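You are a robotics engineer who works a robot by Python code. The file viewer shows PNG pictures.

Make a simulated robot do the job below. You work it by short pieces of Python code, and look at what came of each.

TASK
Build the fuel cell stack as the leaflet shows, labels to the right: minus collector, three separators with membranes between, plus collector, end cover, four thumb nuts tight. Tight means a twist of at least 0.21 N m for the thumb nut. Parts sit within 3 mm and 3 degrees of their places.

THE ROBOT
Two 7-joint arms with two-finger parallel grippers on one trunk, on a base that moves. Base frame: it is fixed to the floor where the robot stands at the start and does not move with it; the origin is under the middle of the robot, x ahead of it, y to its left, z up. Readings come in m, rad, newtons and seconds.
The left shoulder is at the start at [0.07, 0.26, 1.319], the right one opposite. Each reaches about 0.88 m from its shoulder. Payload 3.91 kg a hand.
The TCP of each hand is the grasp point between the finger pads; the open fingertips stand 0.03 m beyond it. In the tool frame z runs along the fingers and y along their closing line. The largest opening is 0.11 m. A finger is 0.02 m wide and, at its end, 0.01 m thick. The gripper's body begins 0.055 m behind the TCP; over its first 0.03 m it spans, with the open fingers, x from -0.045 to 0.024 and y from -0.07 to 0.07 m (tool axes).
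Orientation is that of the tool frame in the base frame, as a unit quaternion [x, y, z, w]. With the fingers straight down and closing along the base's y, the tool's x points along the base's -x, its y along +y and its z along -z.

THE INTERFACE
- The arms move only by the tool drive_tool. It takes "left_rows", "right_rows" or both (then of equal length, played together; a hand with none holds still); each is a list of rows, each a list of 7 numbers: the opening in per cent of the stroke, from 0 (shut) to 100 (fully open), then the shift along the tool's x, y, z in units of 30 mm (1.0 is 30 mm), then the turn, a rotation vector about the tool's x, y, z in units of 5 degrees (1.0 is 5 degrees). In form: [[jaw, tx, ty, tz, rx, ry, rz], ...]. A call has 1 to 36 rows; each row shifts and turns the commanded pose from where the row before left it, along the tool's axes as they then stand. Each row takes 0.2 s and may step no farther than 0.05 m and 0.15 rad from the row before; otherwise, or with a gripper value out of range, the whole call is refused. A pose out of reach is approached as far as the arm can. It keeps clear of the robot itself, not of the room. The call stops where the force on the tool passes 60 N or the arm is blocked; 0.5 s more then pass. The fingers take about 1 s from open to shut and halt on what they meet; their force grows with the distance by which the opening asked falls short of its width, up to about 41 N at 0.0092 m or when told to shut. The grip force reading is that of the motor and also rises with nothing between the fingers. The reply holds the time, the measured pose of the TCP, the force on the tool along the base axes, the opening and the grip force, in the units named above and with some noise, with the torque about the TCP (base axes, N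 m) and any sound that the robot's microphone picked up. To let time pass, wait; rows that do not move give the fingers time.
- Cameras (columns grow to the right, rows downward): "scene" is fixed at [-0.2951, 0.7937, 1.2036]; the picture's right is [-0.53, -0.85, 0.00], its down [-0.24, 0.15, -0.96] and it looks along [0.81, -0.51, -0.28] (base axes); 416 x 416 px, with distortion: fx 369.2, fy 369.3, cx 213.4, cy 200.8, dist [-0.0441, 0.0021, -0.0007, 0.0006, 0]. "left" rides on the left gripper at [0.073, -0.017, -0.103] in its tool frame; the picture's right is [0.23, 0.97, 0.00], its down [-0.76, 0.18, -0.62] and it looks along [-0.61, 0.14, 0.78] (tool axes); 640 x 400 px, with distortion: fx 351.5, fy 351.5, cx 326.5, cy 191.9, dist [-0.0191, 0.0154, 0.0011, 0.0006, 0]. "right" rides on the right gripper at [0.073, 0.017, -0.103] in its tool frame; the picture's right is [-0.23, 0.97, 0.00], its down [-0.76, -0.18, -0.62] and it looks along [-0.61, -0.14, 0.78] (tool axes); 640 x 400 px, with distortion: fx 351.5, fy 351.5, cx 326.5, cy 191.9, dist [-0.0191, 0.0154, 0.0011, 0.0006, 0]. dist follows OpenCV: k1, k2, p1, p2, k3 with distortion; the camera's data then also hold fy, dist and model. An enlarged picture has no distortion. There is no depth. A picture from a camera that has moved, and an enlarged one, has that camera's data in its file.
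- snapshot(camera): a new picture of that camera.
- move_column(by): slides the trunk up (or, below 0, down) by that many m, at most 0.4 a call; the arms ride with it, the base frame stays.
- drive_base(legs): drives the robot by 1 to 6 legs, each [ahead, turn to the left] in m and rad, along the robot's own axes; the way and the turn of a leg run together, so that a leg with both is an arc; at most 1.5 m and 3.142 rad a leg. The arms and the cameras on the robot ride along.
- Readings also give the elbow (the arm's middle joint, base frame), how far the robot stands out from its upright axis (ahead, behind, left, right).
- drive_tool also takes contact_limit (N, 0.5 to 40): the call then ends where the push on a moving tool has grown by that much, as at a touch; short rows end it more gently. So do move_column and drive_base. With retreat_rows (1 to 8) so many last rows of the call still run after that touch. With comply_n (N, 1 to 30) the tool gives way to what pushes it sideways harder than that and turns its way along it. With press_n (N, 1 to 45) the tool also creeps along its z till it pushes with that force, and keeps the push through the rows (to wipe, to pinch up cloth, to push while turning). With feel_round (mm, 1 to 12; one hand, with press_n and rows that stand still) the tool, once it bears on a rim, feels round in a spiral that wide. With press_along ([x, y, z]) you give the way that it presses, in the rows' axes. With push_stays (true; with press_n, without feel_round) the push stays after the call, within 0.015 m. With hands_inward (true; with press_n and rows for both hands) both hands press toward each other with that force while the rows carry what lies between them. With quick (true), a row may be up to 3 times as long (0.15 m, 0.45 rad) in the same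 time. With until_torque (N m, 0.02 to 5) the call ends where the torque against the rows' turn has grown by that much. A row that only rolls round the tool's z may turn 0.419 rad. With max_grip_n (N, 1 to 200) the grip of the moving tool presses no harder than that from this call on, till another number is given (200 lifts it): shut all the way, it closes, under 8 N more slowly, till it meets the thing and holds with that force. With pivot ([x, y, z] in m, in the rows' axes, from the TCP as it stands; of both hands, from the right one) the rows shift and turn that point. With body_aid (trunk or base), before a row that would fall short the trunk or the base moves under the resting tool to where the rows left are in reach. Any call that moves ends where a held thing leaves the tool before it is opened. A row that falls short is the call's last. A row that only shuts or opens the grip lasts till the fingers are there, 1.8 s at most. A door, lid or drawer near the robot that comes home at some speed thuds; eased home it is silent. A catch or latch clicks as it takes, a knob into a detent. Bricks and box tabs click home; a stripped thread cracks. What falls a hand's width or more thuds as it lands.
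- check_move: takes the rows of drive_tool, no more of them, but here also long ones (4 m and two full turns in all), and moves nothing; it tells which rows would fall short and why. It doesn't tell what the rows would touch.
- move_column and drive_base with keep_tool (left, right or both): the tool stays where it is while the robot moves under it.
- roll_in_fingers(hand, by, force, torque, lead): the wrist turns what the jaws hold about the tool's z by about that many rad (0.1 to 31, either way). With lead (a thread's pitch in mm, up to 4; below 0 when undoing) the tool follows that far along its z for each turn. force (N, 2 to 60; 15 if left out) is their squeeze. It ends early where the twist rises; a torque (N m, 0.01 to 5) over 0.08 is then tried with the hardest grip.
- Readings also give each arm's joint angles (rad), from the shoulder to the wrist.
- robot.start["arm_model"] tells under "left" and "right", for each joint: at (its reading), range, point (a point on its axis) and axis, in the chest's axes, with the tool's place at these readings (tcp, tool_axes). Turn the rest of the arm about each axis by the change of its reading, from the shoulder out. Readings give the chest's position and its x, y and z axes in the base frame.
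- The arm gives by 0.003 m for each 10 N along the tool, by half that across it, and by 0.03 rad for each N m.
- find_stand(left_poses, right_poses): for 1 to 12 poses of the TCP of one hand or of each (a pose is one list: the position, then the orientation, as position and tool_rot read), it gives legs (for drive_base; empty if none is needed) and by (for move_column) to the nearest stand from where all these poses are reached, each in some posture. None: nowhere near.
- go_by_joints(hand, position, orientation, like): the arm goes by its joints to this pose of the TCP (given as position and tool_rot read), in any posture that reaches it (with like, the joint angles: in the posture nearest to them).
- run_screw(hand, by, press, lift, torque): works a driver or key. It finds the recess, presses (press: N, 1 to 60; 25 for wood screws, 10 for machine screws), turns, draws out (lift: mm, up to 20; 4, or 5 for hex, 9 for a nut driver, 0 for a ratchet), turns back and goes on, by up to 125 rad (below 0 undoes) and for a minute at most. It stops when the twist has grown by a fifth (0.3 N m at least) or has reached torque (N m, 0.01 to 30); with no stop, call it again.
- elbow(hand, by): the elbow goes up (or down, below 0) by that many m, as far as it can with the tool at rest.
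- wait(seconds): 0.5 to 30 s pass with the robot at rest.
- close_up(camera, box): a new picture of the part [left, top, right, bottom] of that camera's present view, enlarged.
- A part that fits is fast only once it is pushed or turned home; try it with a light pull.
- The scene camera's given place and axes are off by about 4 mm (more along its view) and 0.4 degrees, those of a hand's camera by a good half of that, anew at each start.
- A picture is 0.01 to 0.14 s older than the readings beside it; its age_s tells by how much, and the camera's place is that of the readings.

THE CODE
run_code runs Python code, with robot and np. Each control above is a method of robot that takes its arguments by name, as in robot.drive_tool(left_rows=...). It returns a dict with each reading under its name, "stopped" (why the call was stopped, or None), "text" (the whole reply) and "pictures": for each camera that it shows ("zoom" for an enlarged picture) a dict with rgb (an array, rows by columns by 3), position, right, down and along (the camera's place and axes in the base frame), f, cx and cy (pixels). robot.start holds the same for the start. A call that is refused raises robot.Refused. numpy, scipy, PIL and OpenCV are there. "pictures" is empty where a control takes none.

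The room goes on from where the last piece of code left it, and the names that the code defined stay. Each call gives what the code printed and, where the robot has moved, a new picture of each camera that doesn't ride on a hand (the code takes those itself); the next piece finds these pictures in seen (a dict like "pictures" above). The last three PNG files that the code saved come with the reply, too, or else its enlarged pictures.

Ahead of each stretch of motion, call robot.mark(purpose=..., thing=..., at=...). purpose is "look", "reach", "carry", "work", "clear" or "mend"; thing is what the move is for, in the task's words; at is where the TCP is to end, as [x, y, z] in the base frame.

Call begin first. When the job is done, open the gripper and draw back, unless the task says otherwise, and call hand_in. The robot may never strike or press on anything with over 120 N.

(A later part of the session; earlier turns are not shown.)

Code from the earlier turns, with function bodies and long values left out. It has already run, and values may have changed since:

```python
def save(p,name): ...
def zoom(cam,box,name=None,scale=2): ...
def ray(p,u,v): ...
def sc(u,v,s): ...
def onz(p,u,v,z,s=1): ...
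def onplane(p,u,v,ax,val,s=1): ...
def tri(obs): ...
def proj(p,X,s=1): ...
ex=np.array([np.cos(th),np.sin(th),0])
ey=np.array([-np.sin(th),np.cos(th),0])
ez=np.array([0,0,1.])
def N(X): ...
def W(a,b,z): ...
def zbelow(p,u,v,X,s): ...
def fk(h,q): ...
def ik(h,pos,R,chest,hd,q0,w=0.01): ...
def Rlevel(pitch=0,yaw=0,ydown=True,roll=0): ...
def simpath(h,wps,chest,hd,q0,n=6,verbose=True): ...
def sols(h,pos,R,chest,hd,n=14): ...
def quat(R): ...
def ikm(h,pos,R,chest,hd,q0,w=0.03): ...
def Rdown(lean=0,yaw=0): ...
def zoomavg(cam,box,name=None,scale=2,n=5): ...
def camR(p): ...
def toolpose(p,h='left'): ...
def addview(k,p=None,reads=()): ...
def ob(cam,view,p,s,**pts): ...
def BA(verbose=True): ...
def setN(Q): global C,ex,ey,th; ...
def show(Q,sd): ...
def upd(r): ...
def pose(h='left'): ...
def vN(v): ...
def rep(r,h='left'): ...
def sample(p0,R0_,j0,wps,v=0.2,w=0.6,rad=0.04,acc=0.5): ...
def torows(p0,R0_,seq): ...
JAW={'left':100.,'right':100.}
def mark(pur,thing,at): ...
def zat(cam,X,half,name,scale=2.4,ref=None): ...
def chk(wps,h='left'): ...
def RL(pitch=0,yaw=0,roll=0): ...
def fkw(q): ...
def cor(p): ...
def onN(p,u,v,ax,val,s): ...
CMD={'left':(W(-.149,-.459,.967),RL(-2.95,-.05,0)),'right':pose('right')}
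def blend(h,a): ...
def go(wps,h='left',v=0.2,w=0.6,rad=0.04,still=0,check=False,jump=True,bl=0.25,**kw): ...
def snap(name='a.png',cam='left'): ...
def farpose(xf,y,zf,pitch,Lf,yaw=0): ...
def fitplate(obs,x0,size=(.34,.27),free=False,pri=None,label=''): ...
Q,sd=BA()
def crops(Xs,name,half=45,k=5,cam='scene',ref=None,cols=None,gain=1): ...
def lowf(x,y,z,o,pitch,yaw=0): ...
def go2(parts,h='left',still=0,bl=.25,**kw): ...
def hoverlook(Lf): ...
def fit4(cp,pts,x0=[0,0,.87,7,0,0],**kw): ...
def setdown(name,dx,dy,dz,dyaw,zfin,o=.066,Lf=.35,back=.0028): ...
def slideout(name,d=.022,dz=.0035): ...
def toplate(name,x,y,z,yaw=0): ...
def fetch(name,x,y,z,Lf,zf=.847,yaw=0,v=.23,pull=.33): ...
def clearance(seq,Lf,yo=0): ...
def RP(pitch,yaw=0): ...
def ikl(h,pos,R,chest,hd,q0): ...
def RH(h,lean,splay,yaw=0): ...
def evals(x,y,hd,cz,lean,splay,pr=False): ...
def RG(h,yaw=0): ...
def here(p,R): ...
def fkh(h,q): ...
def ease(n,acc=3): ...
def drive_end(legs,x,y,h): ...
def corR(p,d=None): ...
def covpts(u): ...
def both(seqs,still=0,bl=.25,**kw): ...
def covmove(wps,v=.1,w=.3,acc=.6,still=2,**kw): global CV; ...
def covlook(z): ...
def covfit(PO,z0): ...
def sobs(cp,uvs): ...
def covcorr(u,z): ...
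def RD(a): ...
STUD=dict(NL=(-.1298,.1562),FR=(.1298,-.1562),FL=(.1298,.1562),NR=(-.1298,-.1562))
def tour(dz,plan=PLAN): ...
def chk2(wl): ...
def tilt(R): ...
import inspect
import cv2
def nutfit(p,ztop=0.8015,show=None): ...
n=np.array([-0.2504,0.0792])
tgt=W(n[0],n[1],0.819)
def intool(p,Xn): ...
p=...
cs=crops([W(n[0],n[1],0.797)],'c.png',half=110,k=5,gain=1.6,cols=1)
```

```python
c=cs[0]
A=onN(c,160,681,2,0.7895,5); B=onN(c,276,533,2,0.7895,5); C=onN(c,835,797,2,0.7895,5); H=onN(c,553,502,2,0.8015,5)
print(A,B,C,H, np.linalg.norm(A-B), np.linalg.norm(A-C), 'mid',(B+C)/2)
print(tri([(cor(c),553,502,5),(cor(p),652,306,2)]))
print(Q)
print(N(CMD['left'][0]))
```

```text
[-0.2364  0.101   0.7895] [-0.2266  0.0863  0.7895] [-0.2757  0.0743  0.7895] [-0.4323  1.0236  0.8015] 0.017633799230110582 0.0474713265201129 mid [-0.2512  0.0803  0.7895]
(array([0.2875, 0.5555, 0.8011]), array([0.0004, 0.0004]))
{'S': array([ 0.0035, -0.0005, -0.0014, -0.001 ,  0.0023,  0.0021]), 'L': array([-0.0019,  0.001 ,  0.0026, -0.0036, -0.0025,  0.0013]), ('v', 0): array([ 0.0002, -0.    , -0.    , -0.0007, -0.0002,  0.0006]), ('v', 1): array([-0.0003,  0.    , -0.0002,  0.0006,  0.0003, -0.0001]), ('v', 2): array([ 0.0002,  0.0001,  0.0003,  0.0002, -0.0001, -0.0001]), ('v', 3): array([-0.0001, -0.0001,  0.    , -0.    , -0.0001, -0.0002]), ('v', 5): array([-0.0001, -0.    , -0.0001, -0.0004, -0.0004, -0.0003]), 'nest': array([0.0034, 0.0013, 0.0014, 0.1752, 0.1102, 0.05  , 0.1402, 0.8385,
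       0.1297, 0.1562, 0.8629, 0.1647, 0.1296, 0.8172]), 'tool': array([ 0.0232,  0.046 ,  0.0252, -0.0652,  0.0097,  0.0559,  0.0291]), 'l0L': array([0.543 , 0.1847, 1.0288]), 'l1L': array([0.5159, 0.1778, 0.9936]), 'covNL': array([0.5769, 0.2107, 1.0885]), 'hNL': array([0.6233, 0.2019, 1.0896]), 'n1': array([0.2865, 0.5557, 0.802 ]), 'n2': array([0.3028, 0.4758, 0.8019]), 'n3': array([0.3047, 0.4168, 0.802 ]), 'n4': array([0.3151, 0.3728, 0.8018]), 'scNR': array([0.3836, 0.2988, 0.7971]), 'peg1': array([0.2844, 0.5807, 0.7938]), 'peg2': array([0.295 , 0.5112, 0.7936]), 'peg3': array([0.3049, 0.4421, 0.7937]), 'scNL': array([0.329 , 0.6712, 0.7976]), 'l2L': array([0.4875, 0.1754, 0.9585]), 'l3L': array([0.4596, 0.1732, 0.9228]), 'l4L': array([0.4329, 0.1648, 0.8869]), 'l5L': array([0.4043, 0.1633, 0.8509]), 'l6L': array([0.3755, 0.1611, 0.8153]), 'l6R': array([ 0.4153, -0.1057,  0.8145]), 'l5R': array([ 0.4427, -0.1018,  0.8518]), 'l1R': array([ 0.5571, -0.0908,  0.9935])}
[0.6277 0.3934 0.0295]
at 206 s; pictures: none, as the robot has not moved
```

```python
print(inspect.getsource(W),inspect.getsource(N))
import types
used=set()
for k,v in list(globals().items()):
    if isinstance(v,types.FunctionType) and v.__globals__ is globals():
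        def names(co):
            s=set(co.co_names)
            for cc in co.co_consts:
                if isinstance(cc,types.CodeType): s|=names(cc)
            return s
        for nm in names(v.__code__):
            if nm in globals() and not callable(globals()[nm]) and not isinstance(globals()[nm],types.ModuleType): used.add((nm,k))
from collections import defaultdict
dd=defaultdict(list)
for a_,b_ in used: dd[a_].append(b_)
print(dict(dd))
```

```text
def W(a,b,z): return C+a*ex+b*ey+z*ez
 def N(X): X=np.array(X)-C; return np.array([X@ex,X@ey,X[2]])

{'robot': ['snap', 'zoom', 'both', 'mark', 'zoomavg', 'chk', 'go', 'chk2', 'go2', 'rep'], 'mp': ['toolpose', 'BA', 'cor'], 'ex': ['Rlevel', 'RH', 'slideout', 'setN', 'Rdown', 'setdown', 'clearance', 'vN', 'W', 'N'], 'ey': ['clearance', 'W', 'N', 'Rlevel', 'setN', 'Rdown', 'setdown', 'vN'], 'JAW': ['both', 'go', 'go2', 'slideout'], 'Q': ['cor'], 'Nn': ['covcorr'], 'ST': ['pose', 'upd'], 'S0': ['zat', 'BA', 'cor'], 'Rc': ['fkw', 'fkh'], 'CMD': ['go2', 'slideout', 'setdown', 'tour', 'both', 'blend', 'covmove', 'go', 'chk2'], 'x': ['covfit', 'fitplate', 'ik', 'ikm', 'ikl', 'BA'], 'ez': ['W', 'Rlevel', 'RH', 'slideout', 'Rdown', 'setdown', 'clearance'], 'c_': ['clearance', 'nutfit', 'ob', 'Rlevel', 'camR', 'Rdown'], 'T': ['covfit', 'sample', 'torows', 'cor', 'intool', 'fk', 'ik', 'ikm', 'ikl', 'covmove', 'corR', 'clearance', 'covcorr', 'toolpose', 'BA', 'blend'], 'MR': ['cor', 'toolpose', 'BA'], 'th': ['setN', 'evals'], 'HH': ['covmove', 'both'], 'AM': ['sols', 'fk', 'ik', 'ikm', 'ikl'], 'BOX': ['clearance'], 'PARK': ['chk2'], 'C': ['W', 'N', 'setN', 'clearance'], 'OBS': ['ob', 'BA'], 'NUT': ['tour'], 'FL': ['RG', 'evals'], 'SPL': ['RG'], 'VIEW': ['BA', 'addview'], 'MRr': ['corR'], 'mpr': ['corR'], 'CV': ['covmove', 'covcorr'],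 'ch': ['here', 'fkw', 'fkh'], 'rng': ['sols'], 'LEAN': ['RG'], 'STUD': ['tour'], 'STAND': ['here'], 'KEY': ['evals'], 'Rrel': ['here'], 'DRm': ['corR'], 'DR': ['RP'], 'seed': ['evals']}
at 206 s; pictures: none, as the robot has not moved
```

```python
C=tgt-(-0.2504*ex+0.0792*ey+0.819*ez); C_nest=C.copy(); print(C, N(CMD['left'][0]), N(Q['peg1']))
pa=onN(c,160,681,2,0.7895,5); pb=onN(c,276,533,2,0.7895,5); pc=onN(c,835,797,2,0.7895,5); ph=onN(c,553,502,2,0.8012,5)
print(pa,pb,pc,ph)
Xn=N(tri([(cor(c),553,502,5),(cor(p),652,306,2)])[0]); print(Xn)
Rt=RD(125)
for nm,X in (('a',pa),('b',pb),('c',pc),('nut',ph),('tri',Xn)): print(nm,Rt.T@(W(*X)-CMD['left'][0]))
```

```text
[0.5472 0.5131 0.    ] [-0.2504  0.0792  0.819 ] [-0.2502  0.1052  0.7938]
[-0.2364  0.101   0.7895] [-0.2266  0.0863  0.7895] [-0.2757  0.0743  0.7895] [-0.2511  0.0795  0.8012]
[-0.2508  0.0798  0.8011]
a [-0.0098 -0.0239  0.0295]
b [ 0.0078 -0.0236  0.0295]
c [-0.0105  0.0236  0.0295]
nut [-0.0007  0.0004  0.0178]
tri [-0.0007  0.      0.0179]
at 206 s; pictures: none, as the robot has not moved
```

```python
r=robot.drive_tool(left_rows=[[0.,0,0,0,0,0,0]],max_grip_n=20); JAW['left']=0; rep(r)
assert 0.024<r['left_width']<0.033
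sx,sy=STUD['NL']; hov=W(sx,sy,0.904)
mark('carry','first thumb nut',W(sx,sy,0.897))
r=go([(W(n[0],n[1],0.86),RD(125),0,0.02),(W(n[0]+.012,n[1]+.008,0.92),RD(132),0,0.04),(W(sx,sy,0.925),RD(165),0,0.03),(hov,RD(165),0)],v=0.16,bl=0)
p=snap('l.png','left')
cs=crops([W(sx,sy,0.868)],'c.png',half=110,k=5,gain=1.3,cols=1)
```

```text
t 207.2 stop None N [-0.2508  0.0787  0.8197] pitch,yaw,roll [  0.1   -0.06 124.85] w 0.0282 g 19.7 F [0.2 0.7 0.4] M [ 0.    0.01 -0.04] q [ 0.79  0.96 -1.63  2.14 -1.15 -0.74 -1.5 ]
    ['left_mean force: [-0.34, 0.26, 0.14]', 'right_mean force: [-0.09, 0.16, 0.3]', "left joints allow a turn about the tool's z of: [1.396, -4.538]"]
t 209.7 stop None N [-0.1287  0.1569  0.905 ] pitch,yaw,roll [  0.27   0.18 164.85] w 0.0281 g 19.3 F [ 0.3 -0.7 -0.3] M [ 0.01  0.04 -0.02] q [ 1.28  1.07 -1.8   1.98 -1.17 -0.32 -0.97]
    ["left joints allow a turn about the tool's z of: [2.094, -4.014]"]
at 210 s; pictures: scene, l.png, c.png
```

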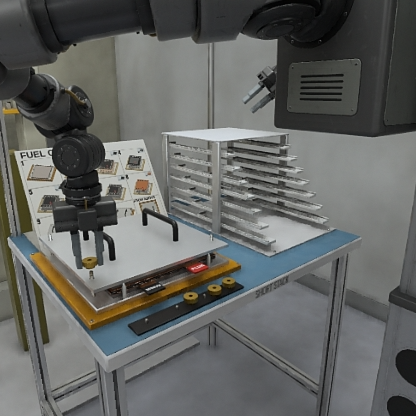

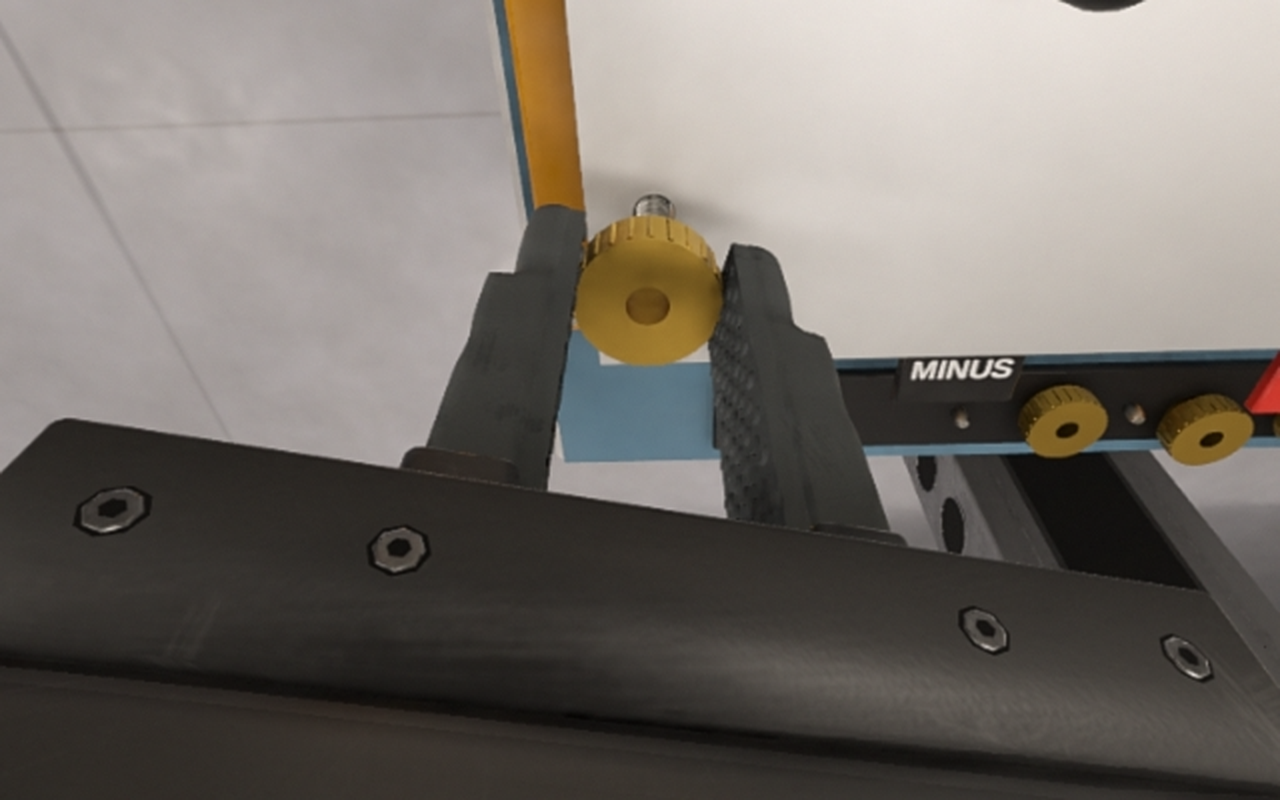

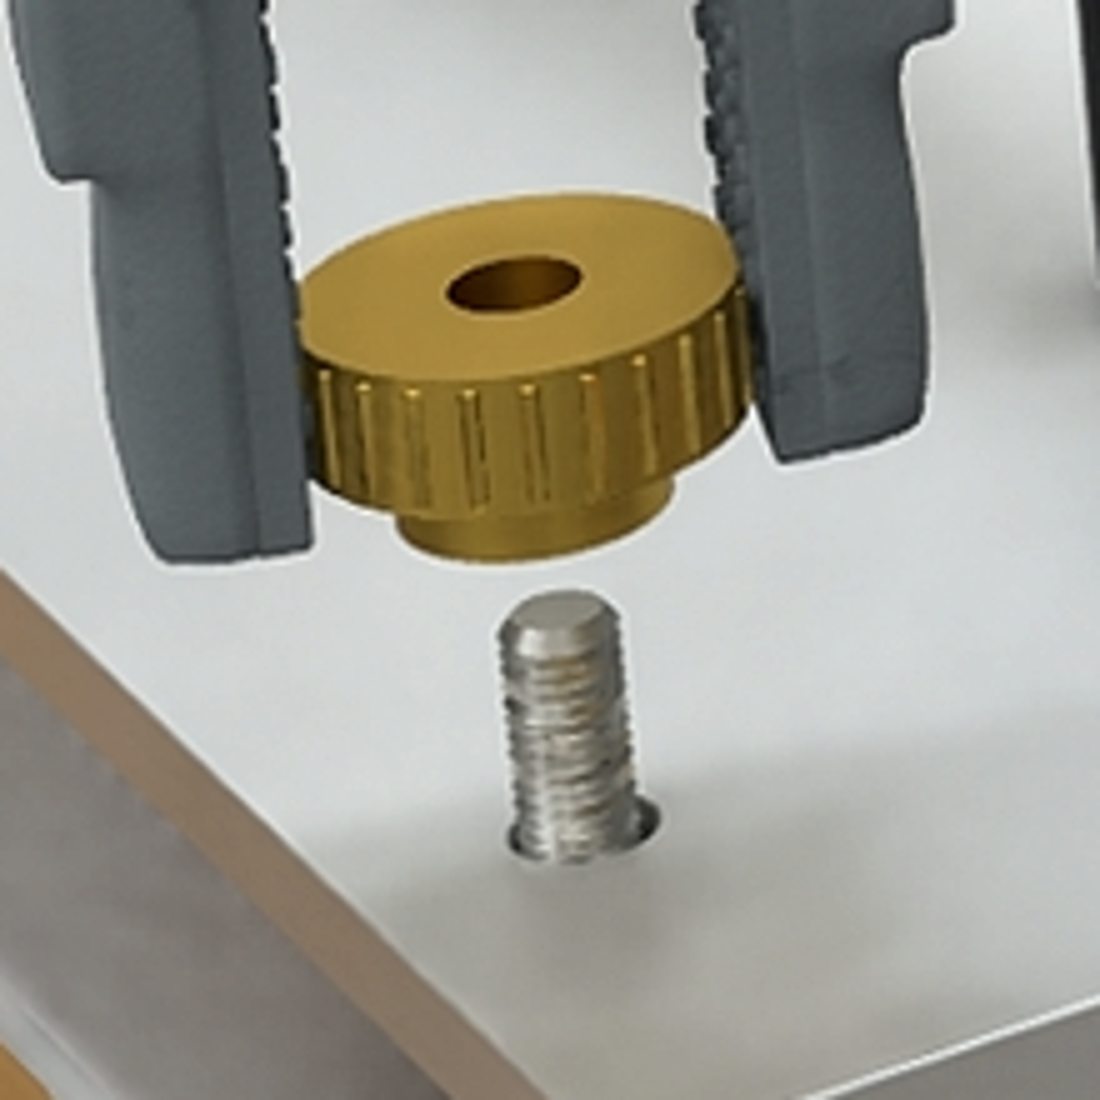

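```python
c=cs[0]
print('stud',onN(c,559,608,2,0.863,5))
Xn,e_=tri([(cor(c),514,285,5),(cor(p),648,306,2)]); print('nut',N(Xn),e_)
for x_ in (-0.128,-0.13,-0.132): print(onN(c,514,285,0,x_,5),onN(c,535,504,0,x_,5),onN(c,559,608,0,x_,5))
print('tcp',N(toolpose(p)[0]))
z=zoomavg('left',[270,80,380,190],'z.png',scale=2,n=3); print(z['rgb'].shape)
```

```text
stud [-0.1286  0.1556  0.863 ]
nut [-0.13    0.1571  0.8879] [0.0002 0.0002]
[-0.128   0.1562  0.887 ] [-0.128   0.1563  0.8708] [-0.128   0.1554  0.8627]
[-0.13    0.1569  0.888 ] [-0.13    0.157   0.8718] [-0.13    0.1561  0.8637]
[-0.132   0.1577  0.8889] [-0.132   0.1578  0.8728] [-0.132   0.1569  0.8647]
tcp [-0.1287  0.1569  0.9046]
(397, 640, 3)
at 210 s; pictures: z.png
```

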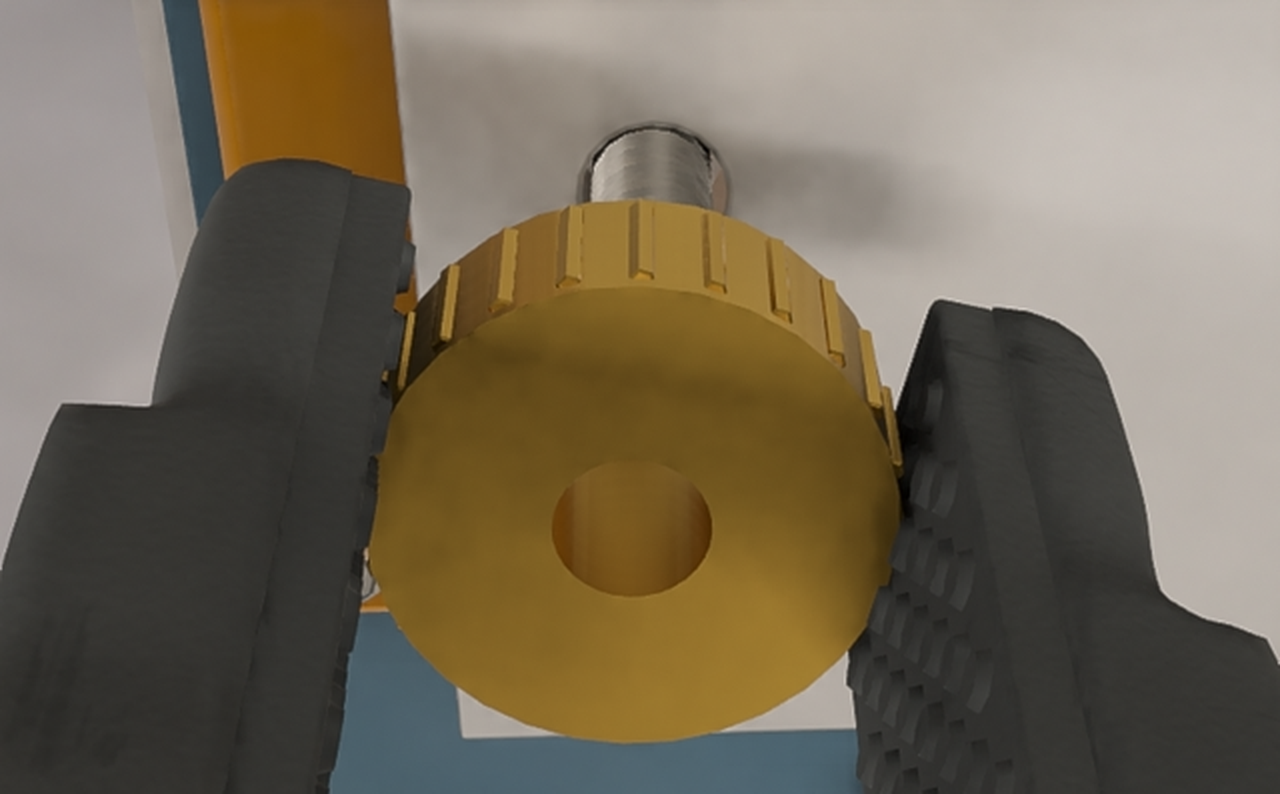

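```python
print('stud foot',onN(z,652,184,2,0.8475,2),'front',onN(z,652,129,2,0.8475,2),'L',onN(z,592,184,2,0.8475,2),'R',onN(z,712,184,2,0.8475,2))
for zz in (0.887,0.8875,0.888): print('nut',onN(z,632,528,2,zz,2), np.linalg.norm(onN(z,370,545,2,zz,2)-onN(z,899,520,2,zz,2)))
print('hole',N(tri([(cor(z),655,190,2),(cor(c),585,828,5)])[0]))
print('studfoot',N(tri([(cor(z),652,184,2),(cor(c),577,838,5)])[0]))
```

```text
stud foot [-0.1287  0.1561  0.8475] front [-0.1249  0.156   0.8475] L [-0.1286  0.1601  0.8475] R [-0.1289  0.1522  0.8475]
nut [-0.1306  0.1573  0.887 ] 0.029042854895684953
nut [-0.1303  0.1573  0.8875] 0.02891947662566423
nut [-0.13    0.1573  0.888 ] 0.028796098355643472
hole [-0.1295  0.1558  0.8468]
studfoot [-0.1293  0.1562  0.8461]
at 210 s; pictures: none, as the robot has not moved
```

```python
def seton(d,fast,slow,step=0.0015,lim=3):
    """d: lateral correction (nest x,y); fast, slow: metres of descent"""
    p0,R0_=CMD['left']; seq=[]; dv=d[0]*ex+d[1]*ey; k=max(2,int(np.ceil(fast/0.004)))
    for i in range(1,k+1): seq.append((p0+dv*min(1,i/(k-1+1e-9))-ez*fast*i/k,R0_,0))
    m=int(np.ceil(slow/step))
    for i in range(1,m+1): seq.append((p0+dv-ez*(fast+slow*i/m),R0_,0))
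    r=robot.drive_tool(left_rows=torows(p0,R0_,seq),contact_limit=lim); rep(r)
    pe=seq[-1][0].copy()
    if r['stopped']: pe[2]=pose('left')[0][2]
    CMD['left']=(pe,R0_); return r
r=seton((0.0008,-0.0011),0.006,0.015)
p=snap('l.png','left')
cs=crops([W(sx,sy,0.862)],'c.png',half=110,k=5,gain=1.3,cols=1)
```

```text
t 211.4 stop stopped in row 6 (left hand): the force on the tool changed by as much as was asked; the commanded pose now lies on the row's line, as far along as the tool got N [-0.1289  0.155   0.896 ] pitch,yaw,roll [  0.25   0.07 164.74] w 0.0281 g 19.2 F [-0.2 -0.9 -0.6] M [-0.01 -0.03  0.03] q [ 1.26  1.06 -1.8   1.96 -1.15 -0.33 -0.98]
    ["left joints allow a turn about the tool's z of: [2.094, -4.014]", "stopped in row 6 (left hand): the force on the tool changed by as much as was asked; the commanded pose now lies on the row's line, as far along as the tool got"]
at 211 s; pictures: scene, l.png, c.png
```

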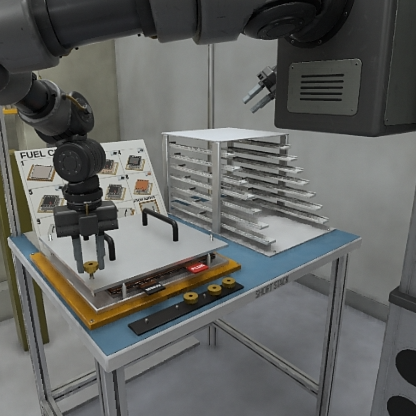

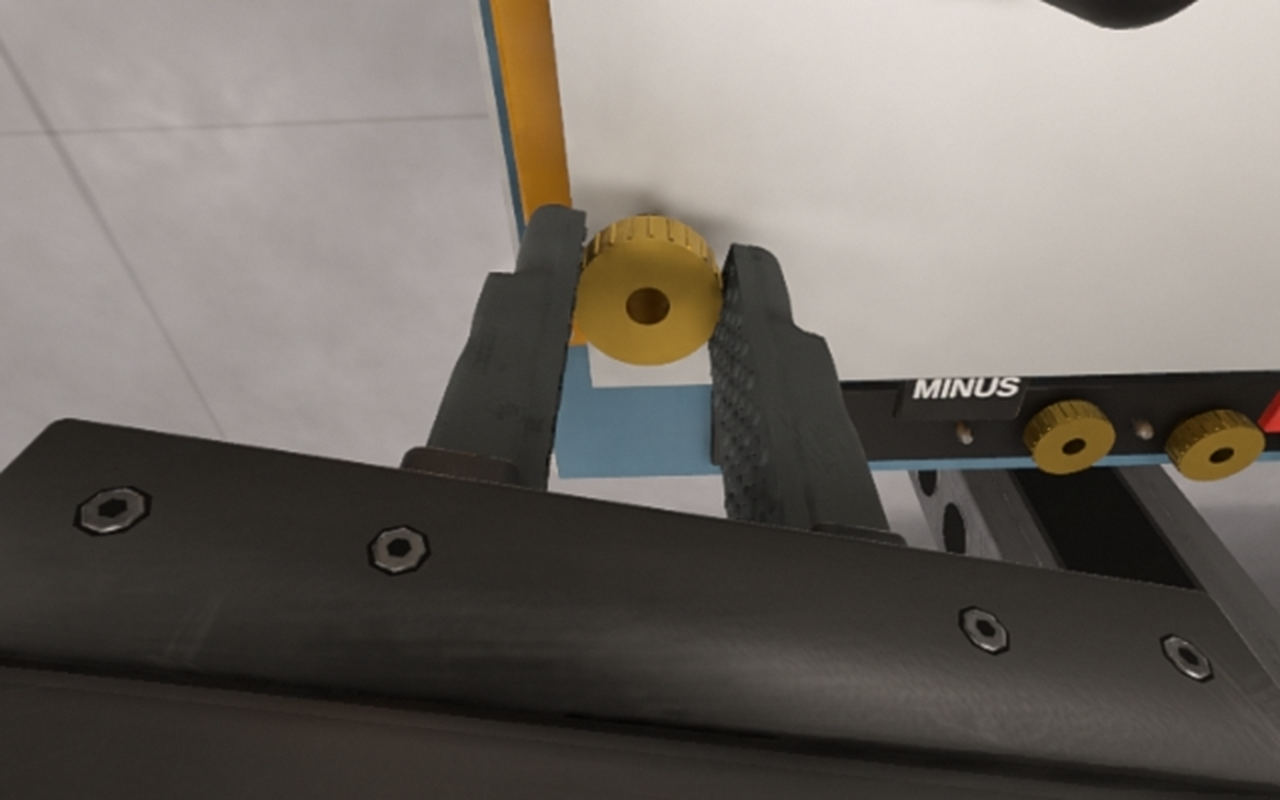

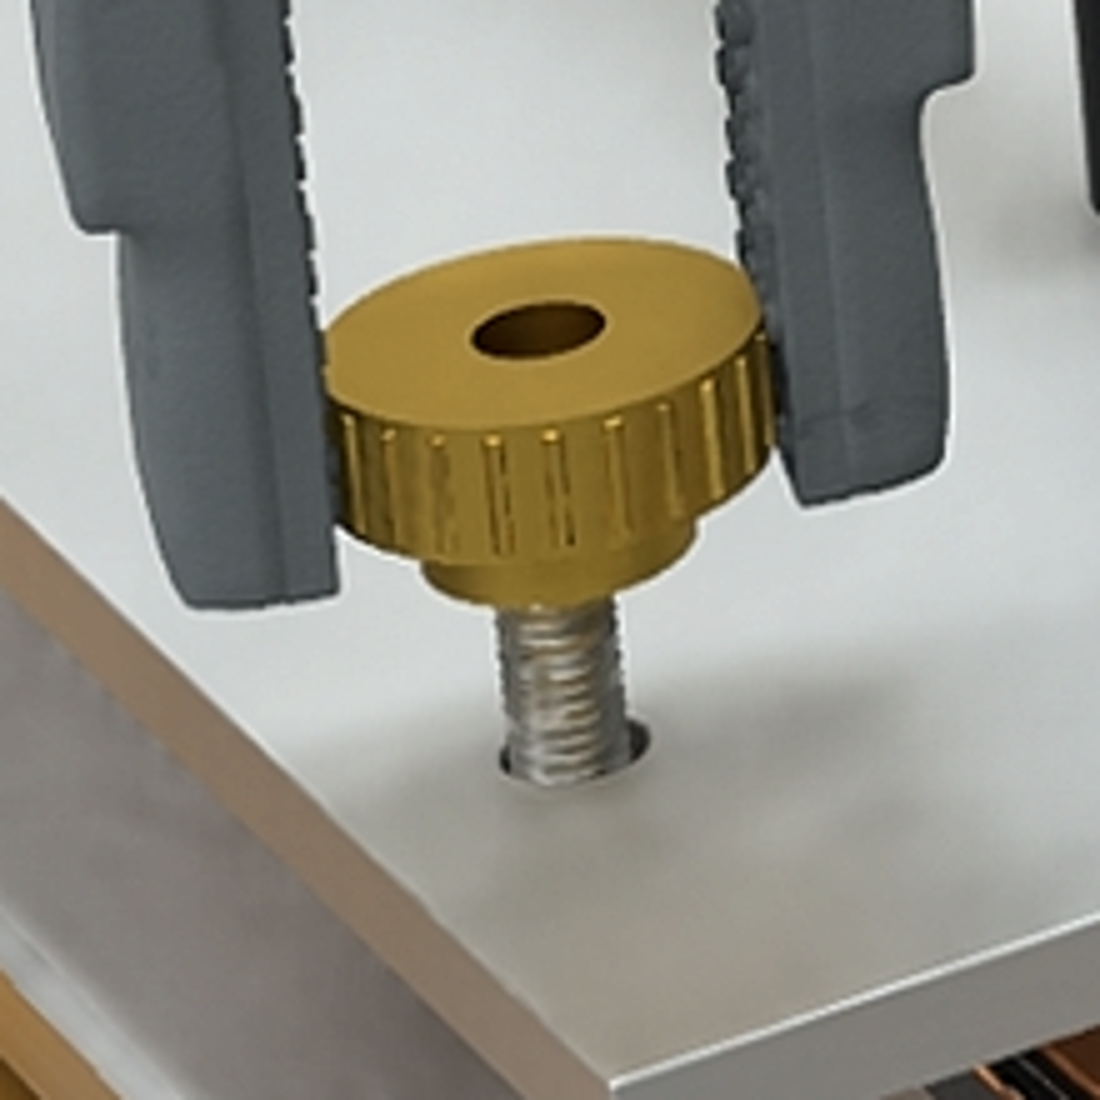

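```python
c=cs[0]
Xn,e_=tri([(cor(c),538,329,5),(cor(p),648,306,2)]); print('nut',N(Xn),e_)
for x_ in (-0.128,-0.129,-0.13): print(onN(c,538,329,0,x_,5),onN(c,560,550,0,x_,5),onN(c,567,757,0,x_,5))
print('tcp',N(toolpose(p)[0]), N(CMD['left'][0]))
z=zoomavg('left',[270,80,380,190],'z.png',scale=2,n=3)
```

```text
nut [-0.1299  0.1551  0.8785] [0.0004 0.0004]
[-0.128   0.1548  0.8775] [-0.128   0.1548  0.861 ] [-0.128   0.1558  0.8456]
[-0.129   0.1552  0.878 ] [-0.129   0.1552  0.8615] [-0.129   0.1562  0.8461]
[-0.13    0.1556  0.8785] [-0.13    0.1556  0.862 ] [-0.13    0.1565  0.8467]
tcp [-0.1286  0.1544  0.8956] [-0.129   0.1551  0.896 ]
at 211 s; pictures: z.png
```

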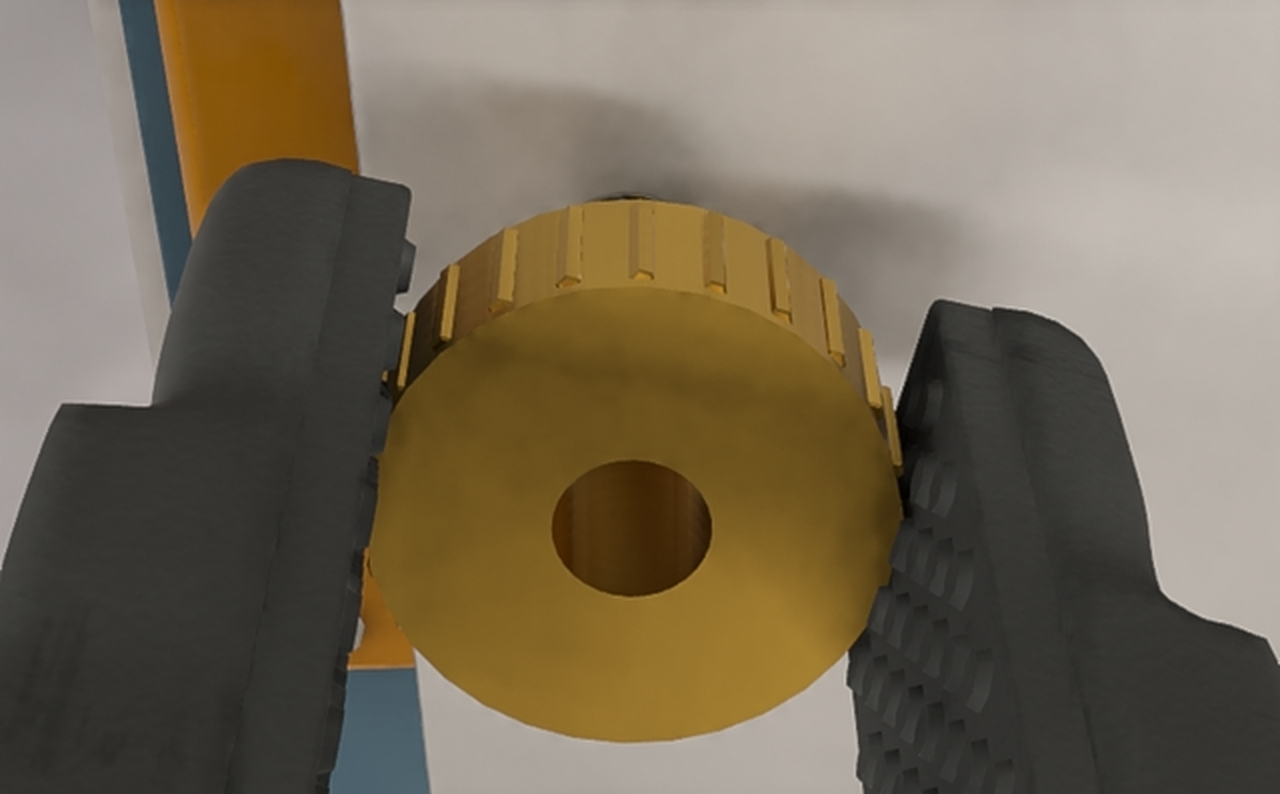

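```python
mark('work','first thumb nut',W(sx,sy,0.882))
R_=CMD['left'][1]; d_=R_.T@(0.0007*ex+0.0008*ey)/.03
rows=[[0.,float(d_[0]),float(d_[1]),0,0,0,0],[0.]*7,[0.]*7]+[[0.,0,0,0,0,0,float(np.degrees(0.24)/5)]]*8
print(robot.check_move(left_rows=rows)['text'])
r=robot.drive_tool(left_rows=rows,press_n=4,until_torque=0.2,pivot=[-0.0008,0,0]); rep(r); blend('left',1)
p=snap('l.png','left')
cs=crops([W(sx,sy,0.862)],'c.png',half=110,k=5,gain=1.3,cols=1)
```

```text
every row is in reach
t 214.1 stop None N [-0.1297  0.1546  0.8851] pitch,yaw,roll [ 0.15 -0.06 54.71] w 0.0281 g 19.1 F [-2.1 -2.1  1.2] M [-0.   -0.01  0.03] q [ 1.29  1.05 -1.88  1.94 -1.09 -0.32 -2.92]
    ["left joints allow a turn about the tool's z of: [0.0, -5.934]"]
at 214 s; pictures: scene, l.png, c.png
```

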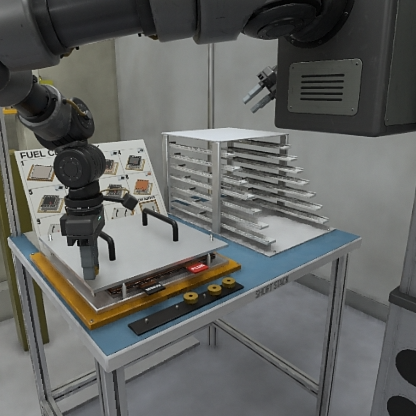

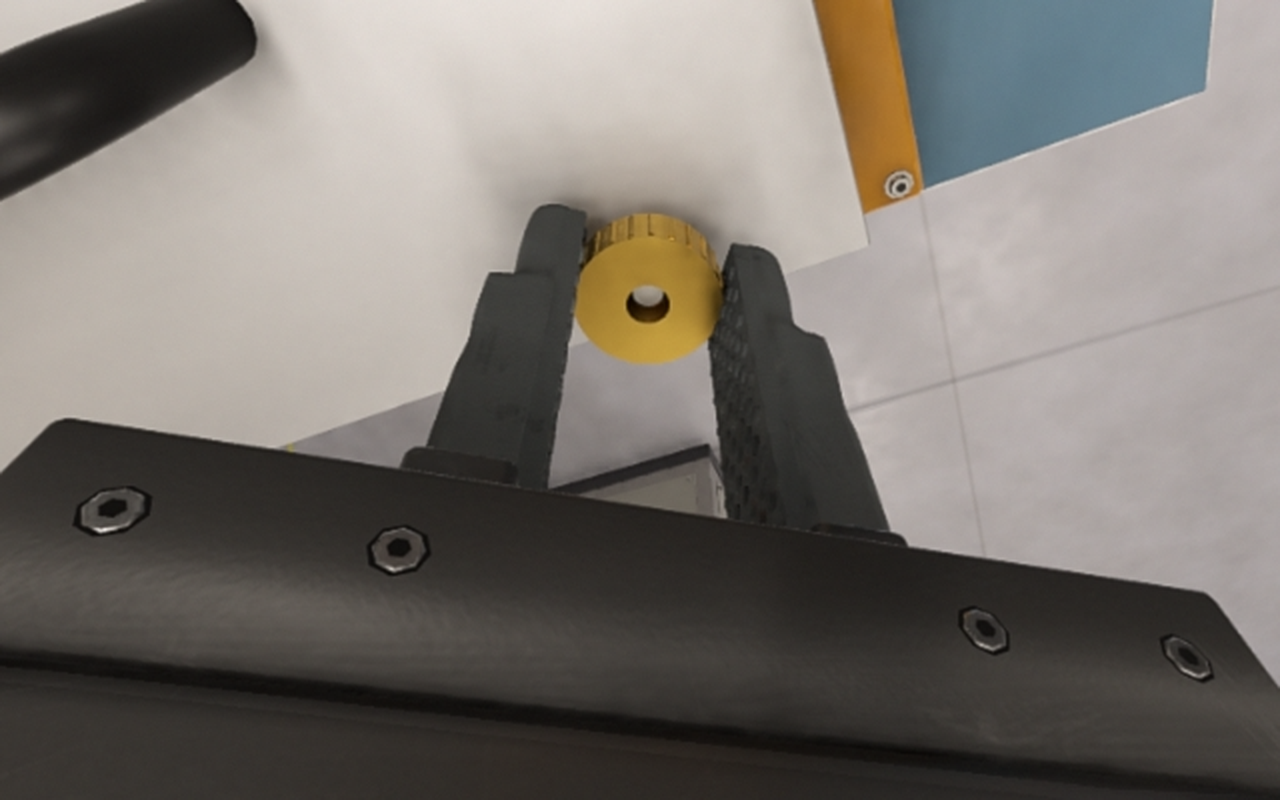

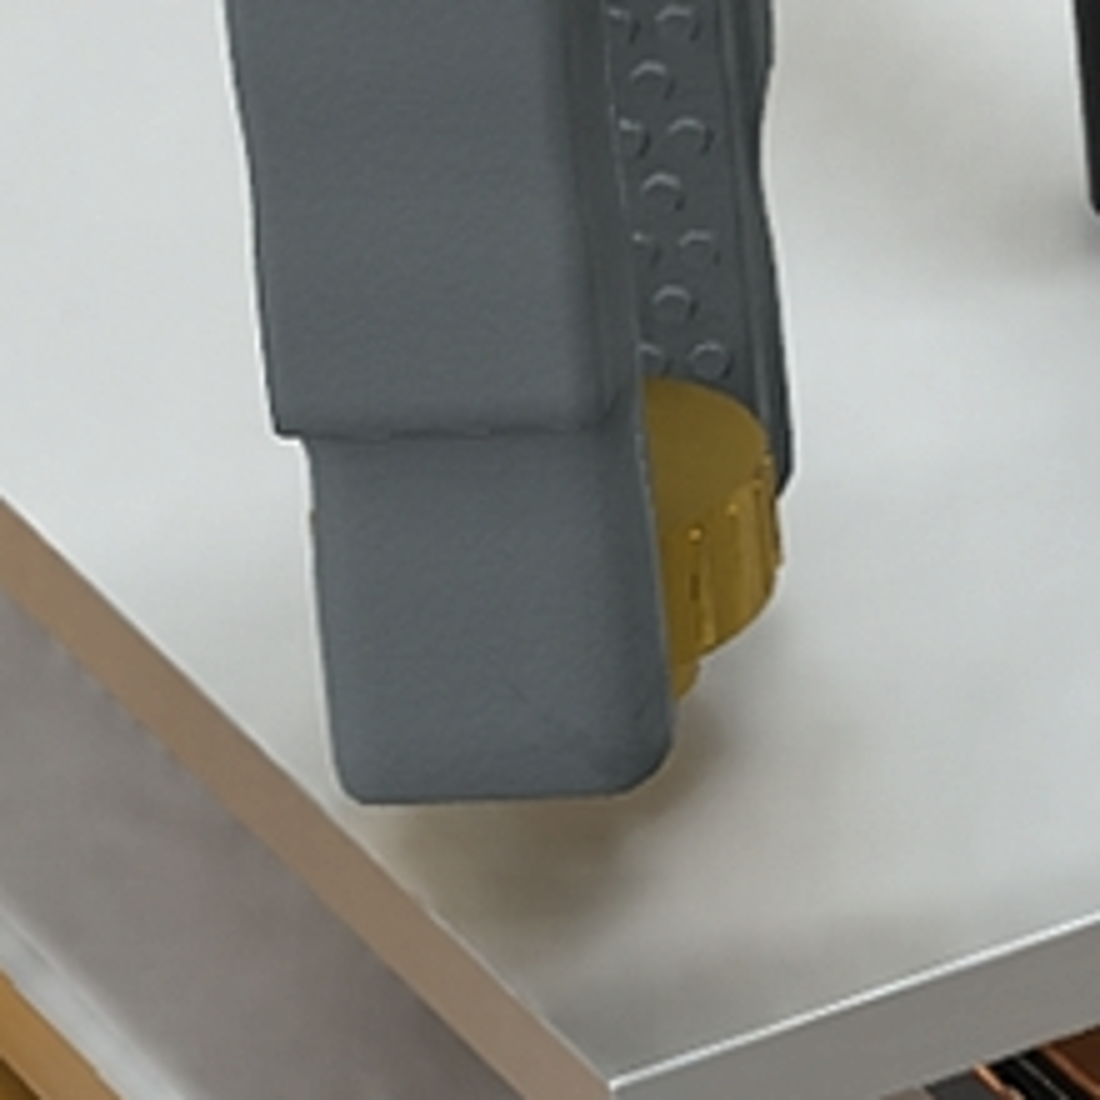

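```python
R_=CMD['left'][1]; d_=(np.array([-0.001,0,0])+R_.T@(-0.0002*ex-0.0002*ey))/.03
rows=[[36.,0,0,0,0,0,0],[36.,float(d_[0]),float(d_[1]),0,0,0,-1.2]]+[[36.,0,0,0,0,0,-a_] for a_ in (3,4.5,4.5,4.5,4.5,3,1.5)]
r=robot.drive_tool(left_rows=rows,max_grip_n=200); rep(r); blend('left',1); JAW['left']=36
p=snap('l.png','left')
cs=crops([W(sx,sy,0.858)],'c.png',half=110,k=5,gain=1.3,cols=1)
print([(f,intool(p,[*f[0],0.8677])) for f in nutfit(p,0.8677)])
```

```text
t 216.6 stop None N [-0.1301  0.1564  0.8847] pitch,yaw,roll [  0.23  -0.11 188.41] w 0.0388 g 0.0 F [-0.5  0.3  0.4] M [-0.04  0.01 -0.02] q [ 1.17  1.06 -1.71  1.92 -1.16 -0.35 -0.61]
    ["left joints allow a turn about the tool's z of: [2.443, -3.665]"]
[((array([-0.1284,  0.1545]), np.float64(0.015), 0.00069), array([0.0004, 0.0006, 0.0165])), ((array([-0.0993,  0.1841]), np.float64(0.0086), 0.00234), array([ 0.0336, -0.0243,  0.0165]))]
at 217 s; pictures: scene, l.png, c.png
```

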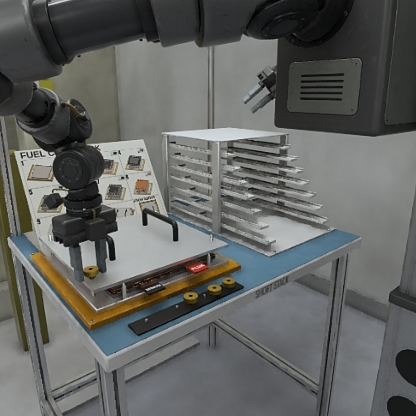

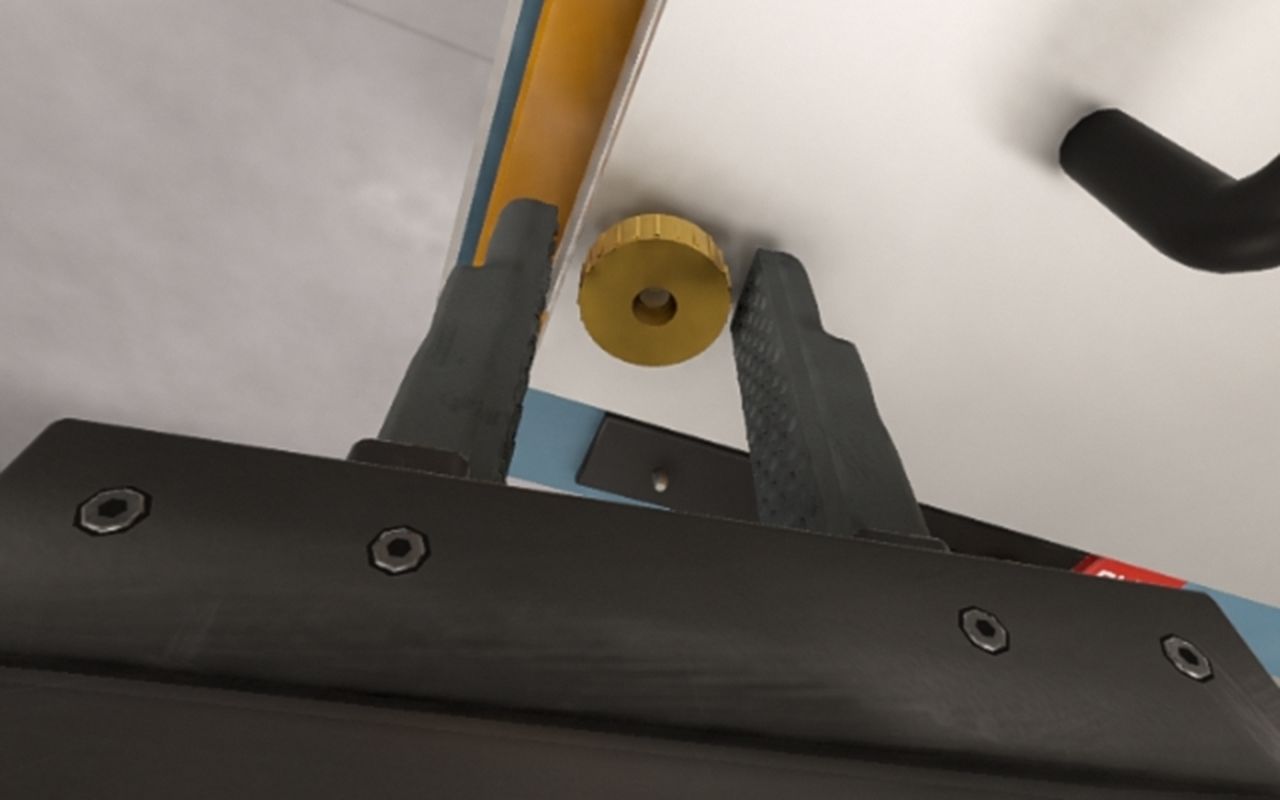

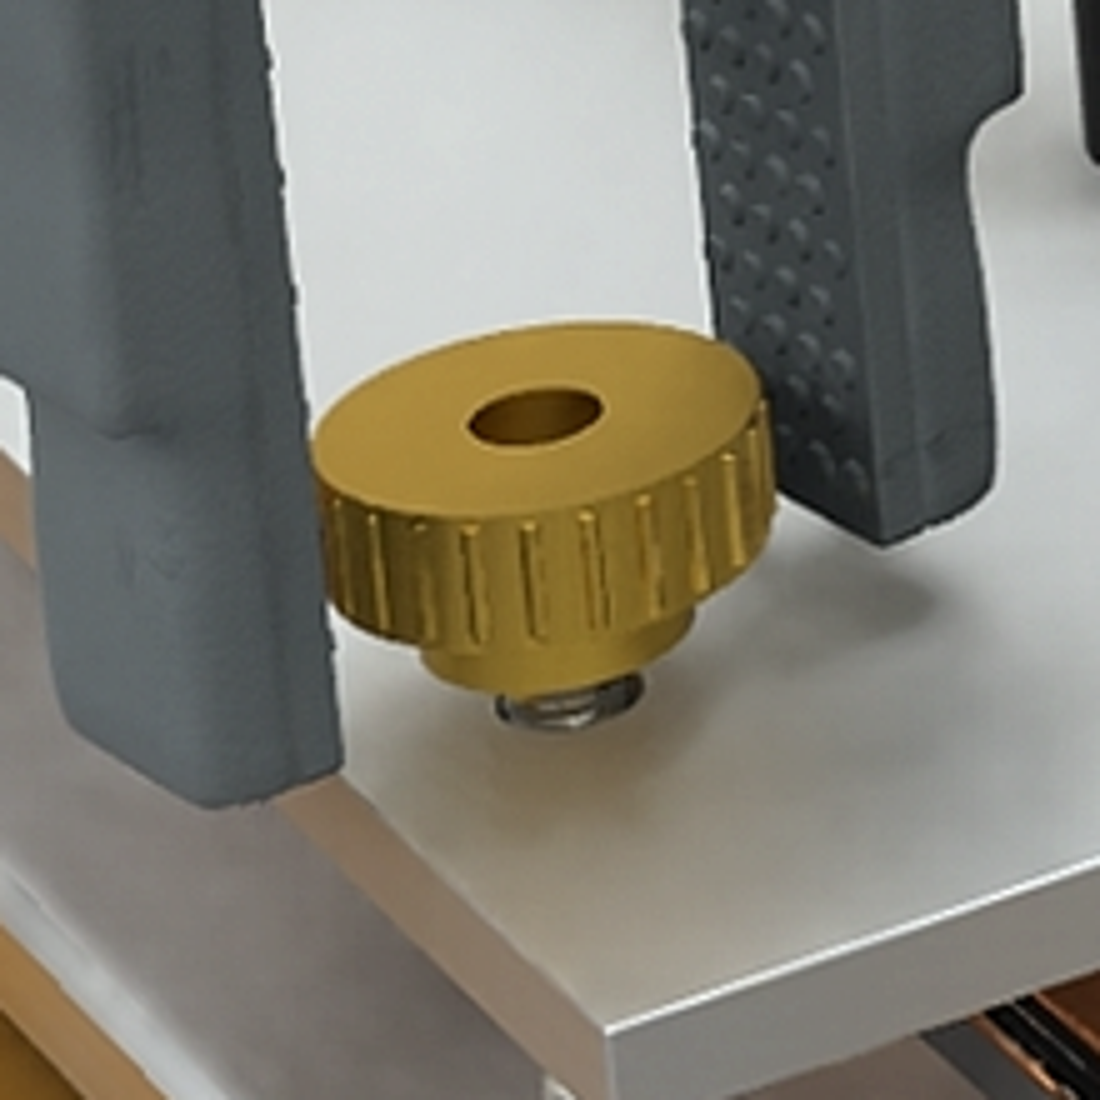

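```python
z=zoomavg('scene',[95,150,175,230],'z.png',scale=3,n=5)
import os; print(sorted(os.listdir('.')))
c=cs[0]; print(onN(c,535,416,0,-0.1293,5))
```

```text
['.link', '.mark', '.new', '.shown', 'a.png', 'b.png', 'c.png', 'l.png', 'now.json', 'pics', 'printed.txt', 'z.png']
[-0.1293  0.1561  0.8679]
at 217 s; pictures: z.png
```

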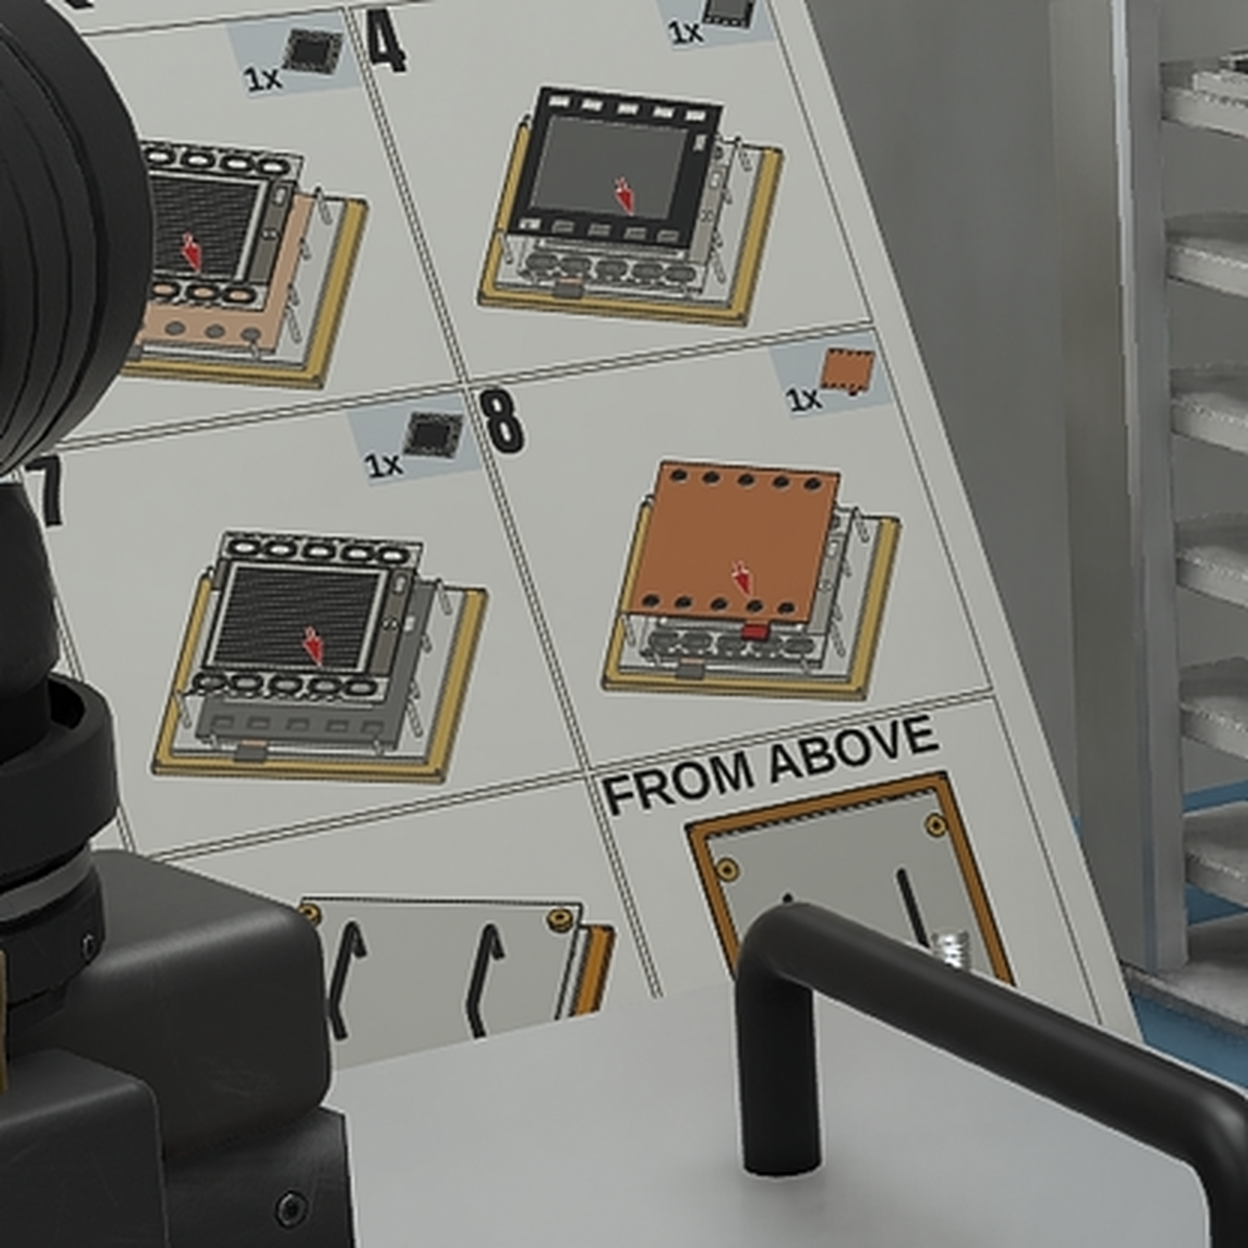

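```python
r=robot.drive_tool(left_rows=[[0.,-0.0003/.03,0.001/.03,0,0,0,0]],max_grip_n=15); rep(r)
r=robot.roll_in_fingers(hand='left',by=31,force=15,torque=0.3,lead=1.25); rep(r); blend('left',1)
print(r['text'])
p=snap('l.png','left')
cs=crops([W(sx,sy,0.858)],'c.png',half=110,k=5,gain=1.3,cols=1)
```

```text
t 217.3 stop None N [-0.1285  0.1549  0.8835] pitch,yaw,roll [  0.23  -0.11 188.41] w 0.0305 g 0.1 F [-0.6  0.5  0.2] M [-0.04 -0.   -0.04] q [ 1.17  1.06 -1.71  1.93 -1.16 -0.35 -0.61]
    ["left joints allow a turn about the tool's z of: [2.443, -3.665]"]
t 280.2 stop None N [-0.1289  0.1549  0.8797] pitch,yaw,roll [ -0.22   0.29 121.2 ] w 0.0438 g 0.1 F [-0.7  0.3  0.2] M [ 0.01 -0.   -0.04] q [ 0.76  1.02 -1.11  1.88 -1.45 -0.45 -1.86]
    ['left_mean force: [-0.13, 0.24, 0.29]', 'right_mean force: [-0.07, 0.2, -0.26]', 'fingers rolled: 24.208', 'strokes: 10']
time: 280.2
left_position: [0.3971, 0.6476, 0.8797]
left_tool_rot: [0.905, -0.426, -0.003, -0.001]
left_contact_force: [-0.7, 0.2, 0.2]
left_mean force: [-0.13, 0.24, 0.29]
left_moment: [0.01, 0.0, -0.04]
left_width: 0.0438
left_grasp_force: 0.1
left_joint angles: [0.764, 1.019, -1.11, 1.88, -1.447, -0.447, -1.857]
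left_elbow: [0.2206, 0.7921, 1.1775]
right_position: [0.7011, 0.0106, 1.1774]
right_tool_rot: [0.909, -0.026, 0.253, -0.329]
right_contact_force: [0.3, 0.2, 0.0]
right_mean force: [-0.07, 0.2, -0.26]
right_moment: [0.01, -0.02, 0.01]
right_width: 0.0395
right_grasp_force: 0.1
right_joint angles: [1.679, 1.047, -1.641, 1.93, -0.728, -0.066, -0.492]
right_elbow: [0.4309, -0.3311, 1.3511]
trunk travel left (down, up): [-0.84, 0.1]
robot x, y, heading: [0.0703, 0.1953, 0.143]
stands out: [0.627, 0.284, 0.647, 0.644]
chest position: [0.0677, 0.1947, 1.3316]
chest axes: [[0.9898, 0.1422, -0.0002], [-0.1422, 0.9898, 0.0], [0.0002, 0.0001, 1.0]]
fingers rolled: 24.208
strokes: 10
at 280 s; pictures: scene, l.png, c.png
```

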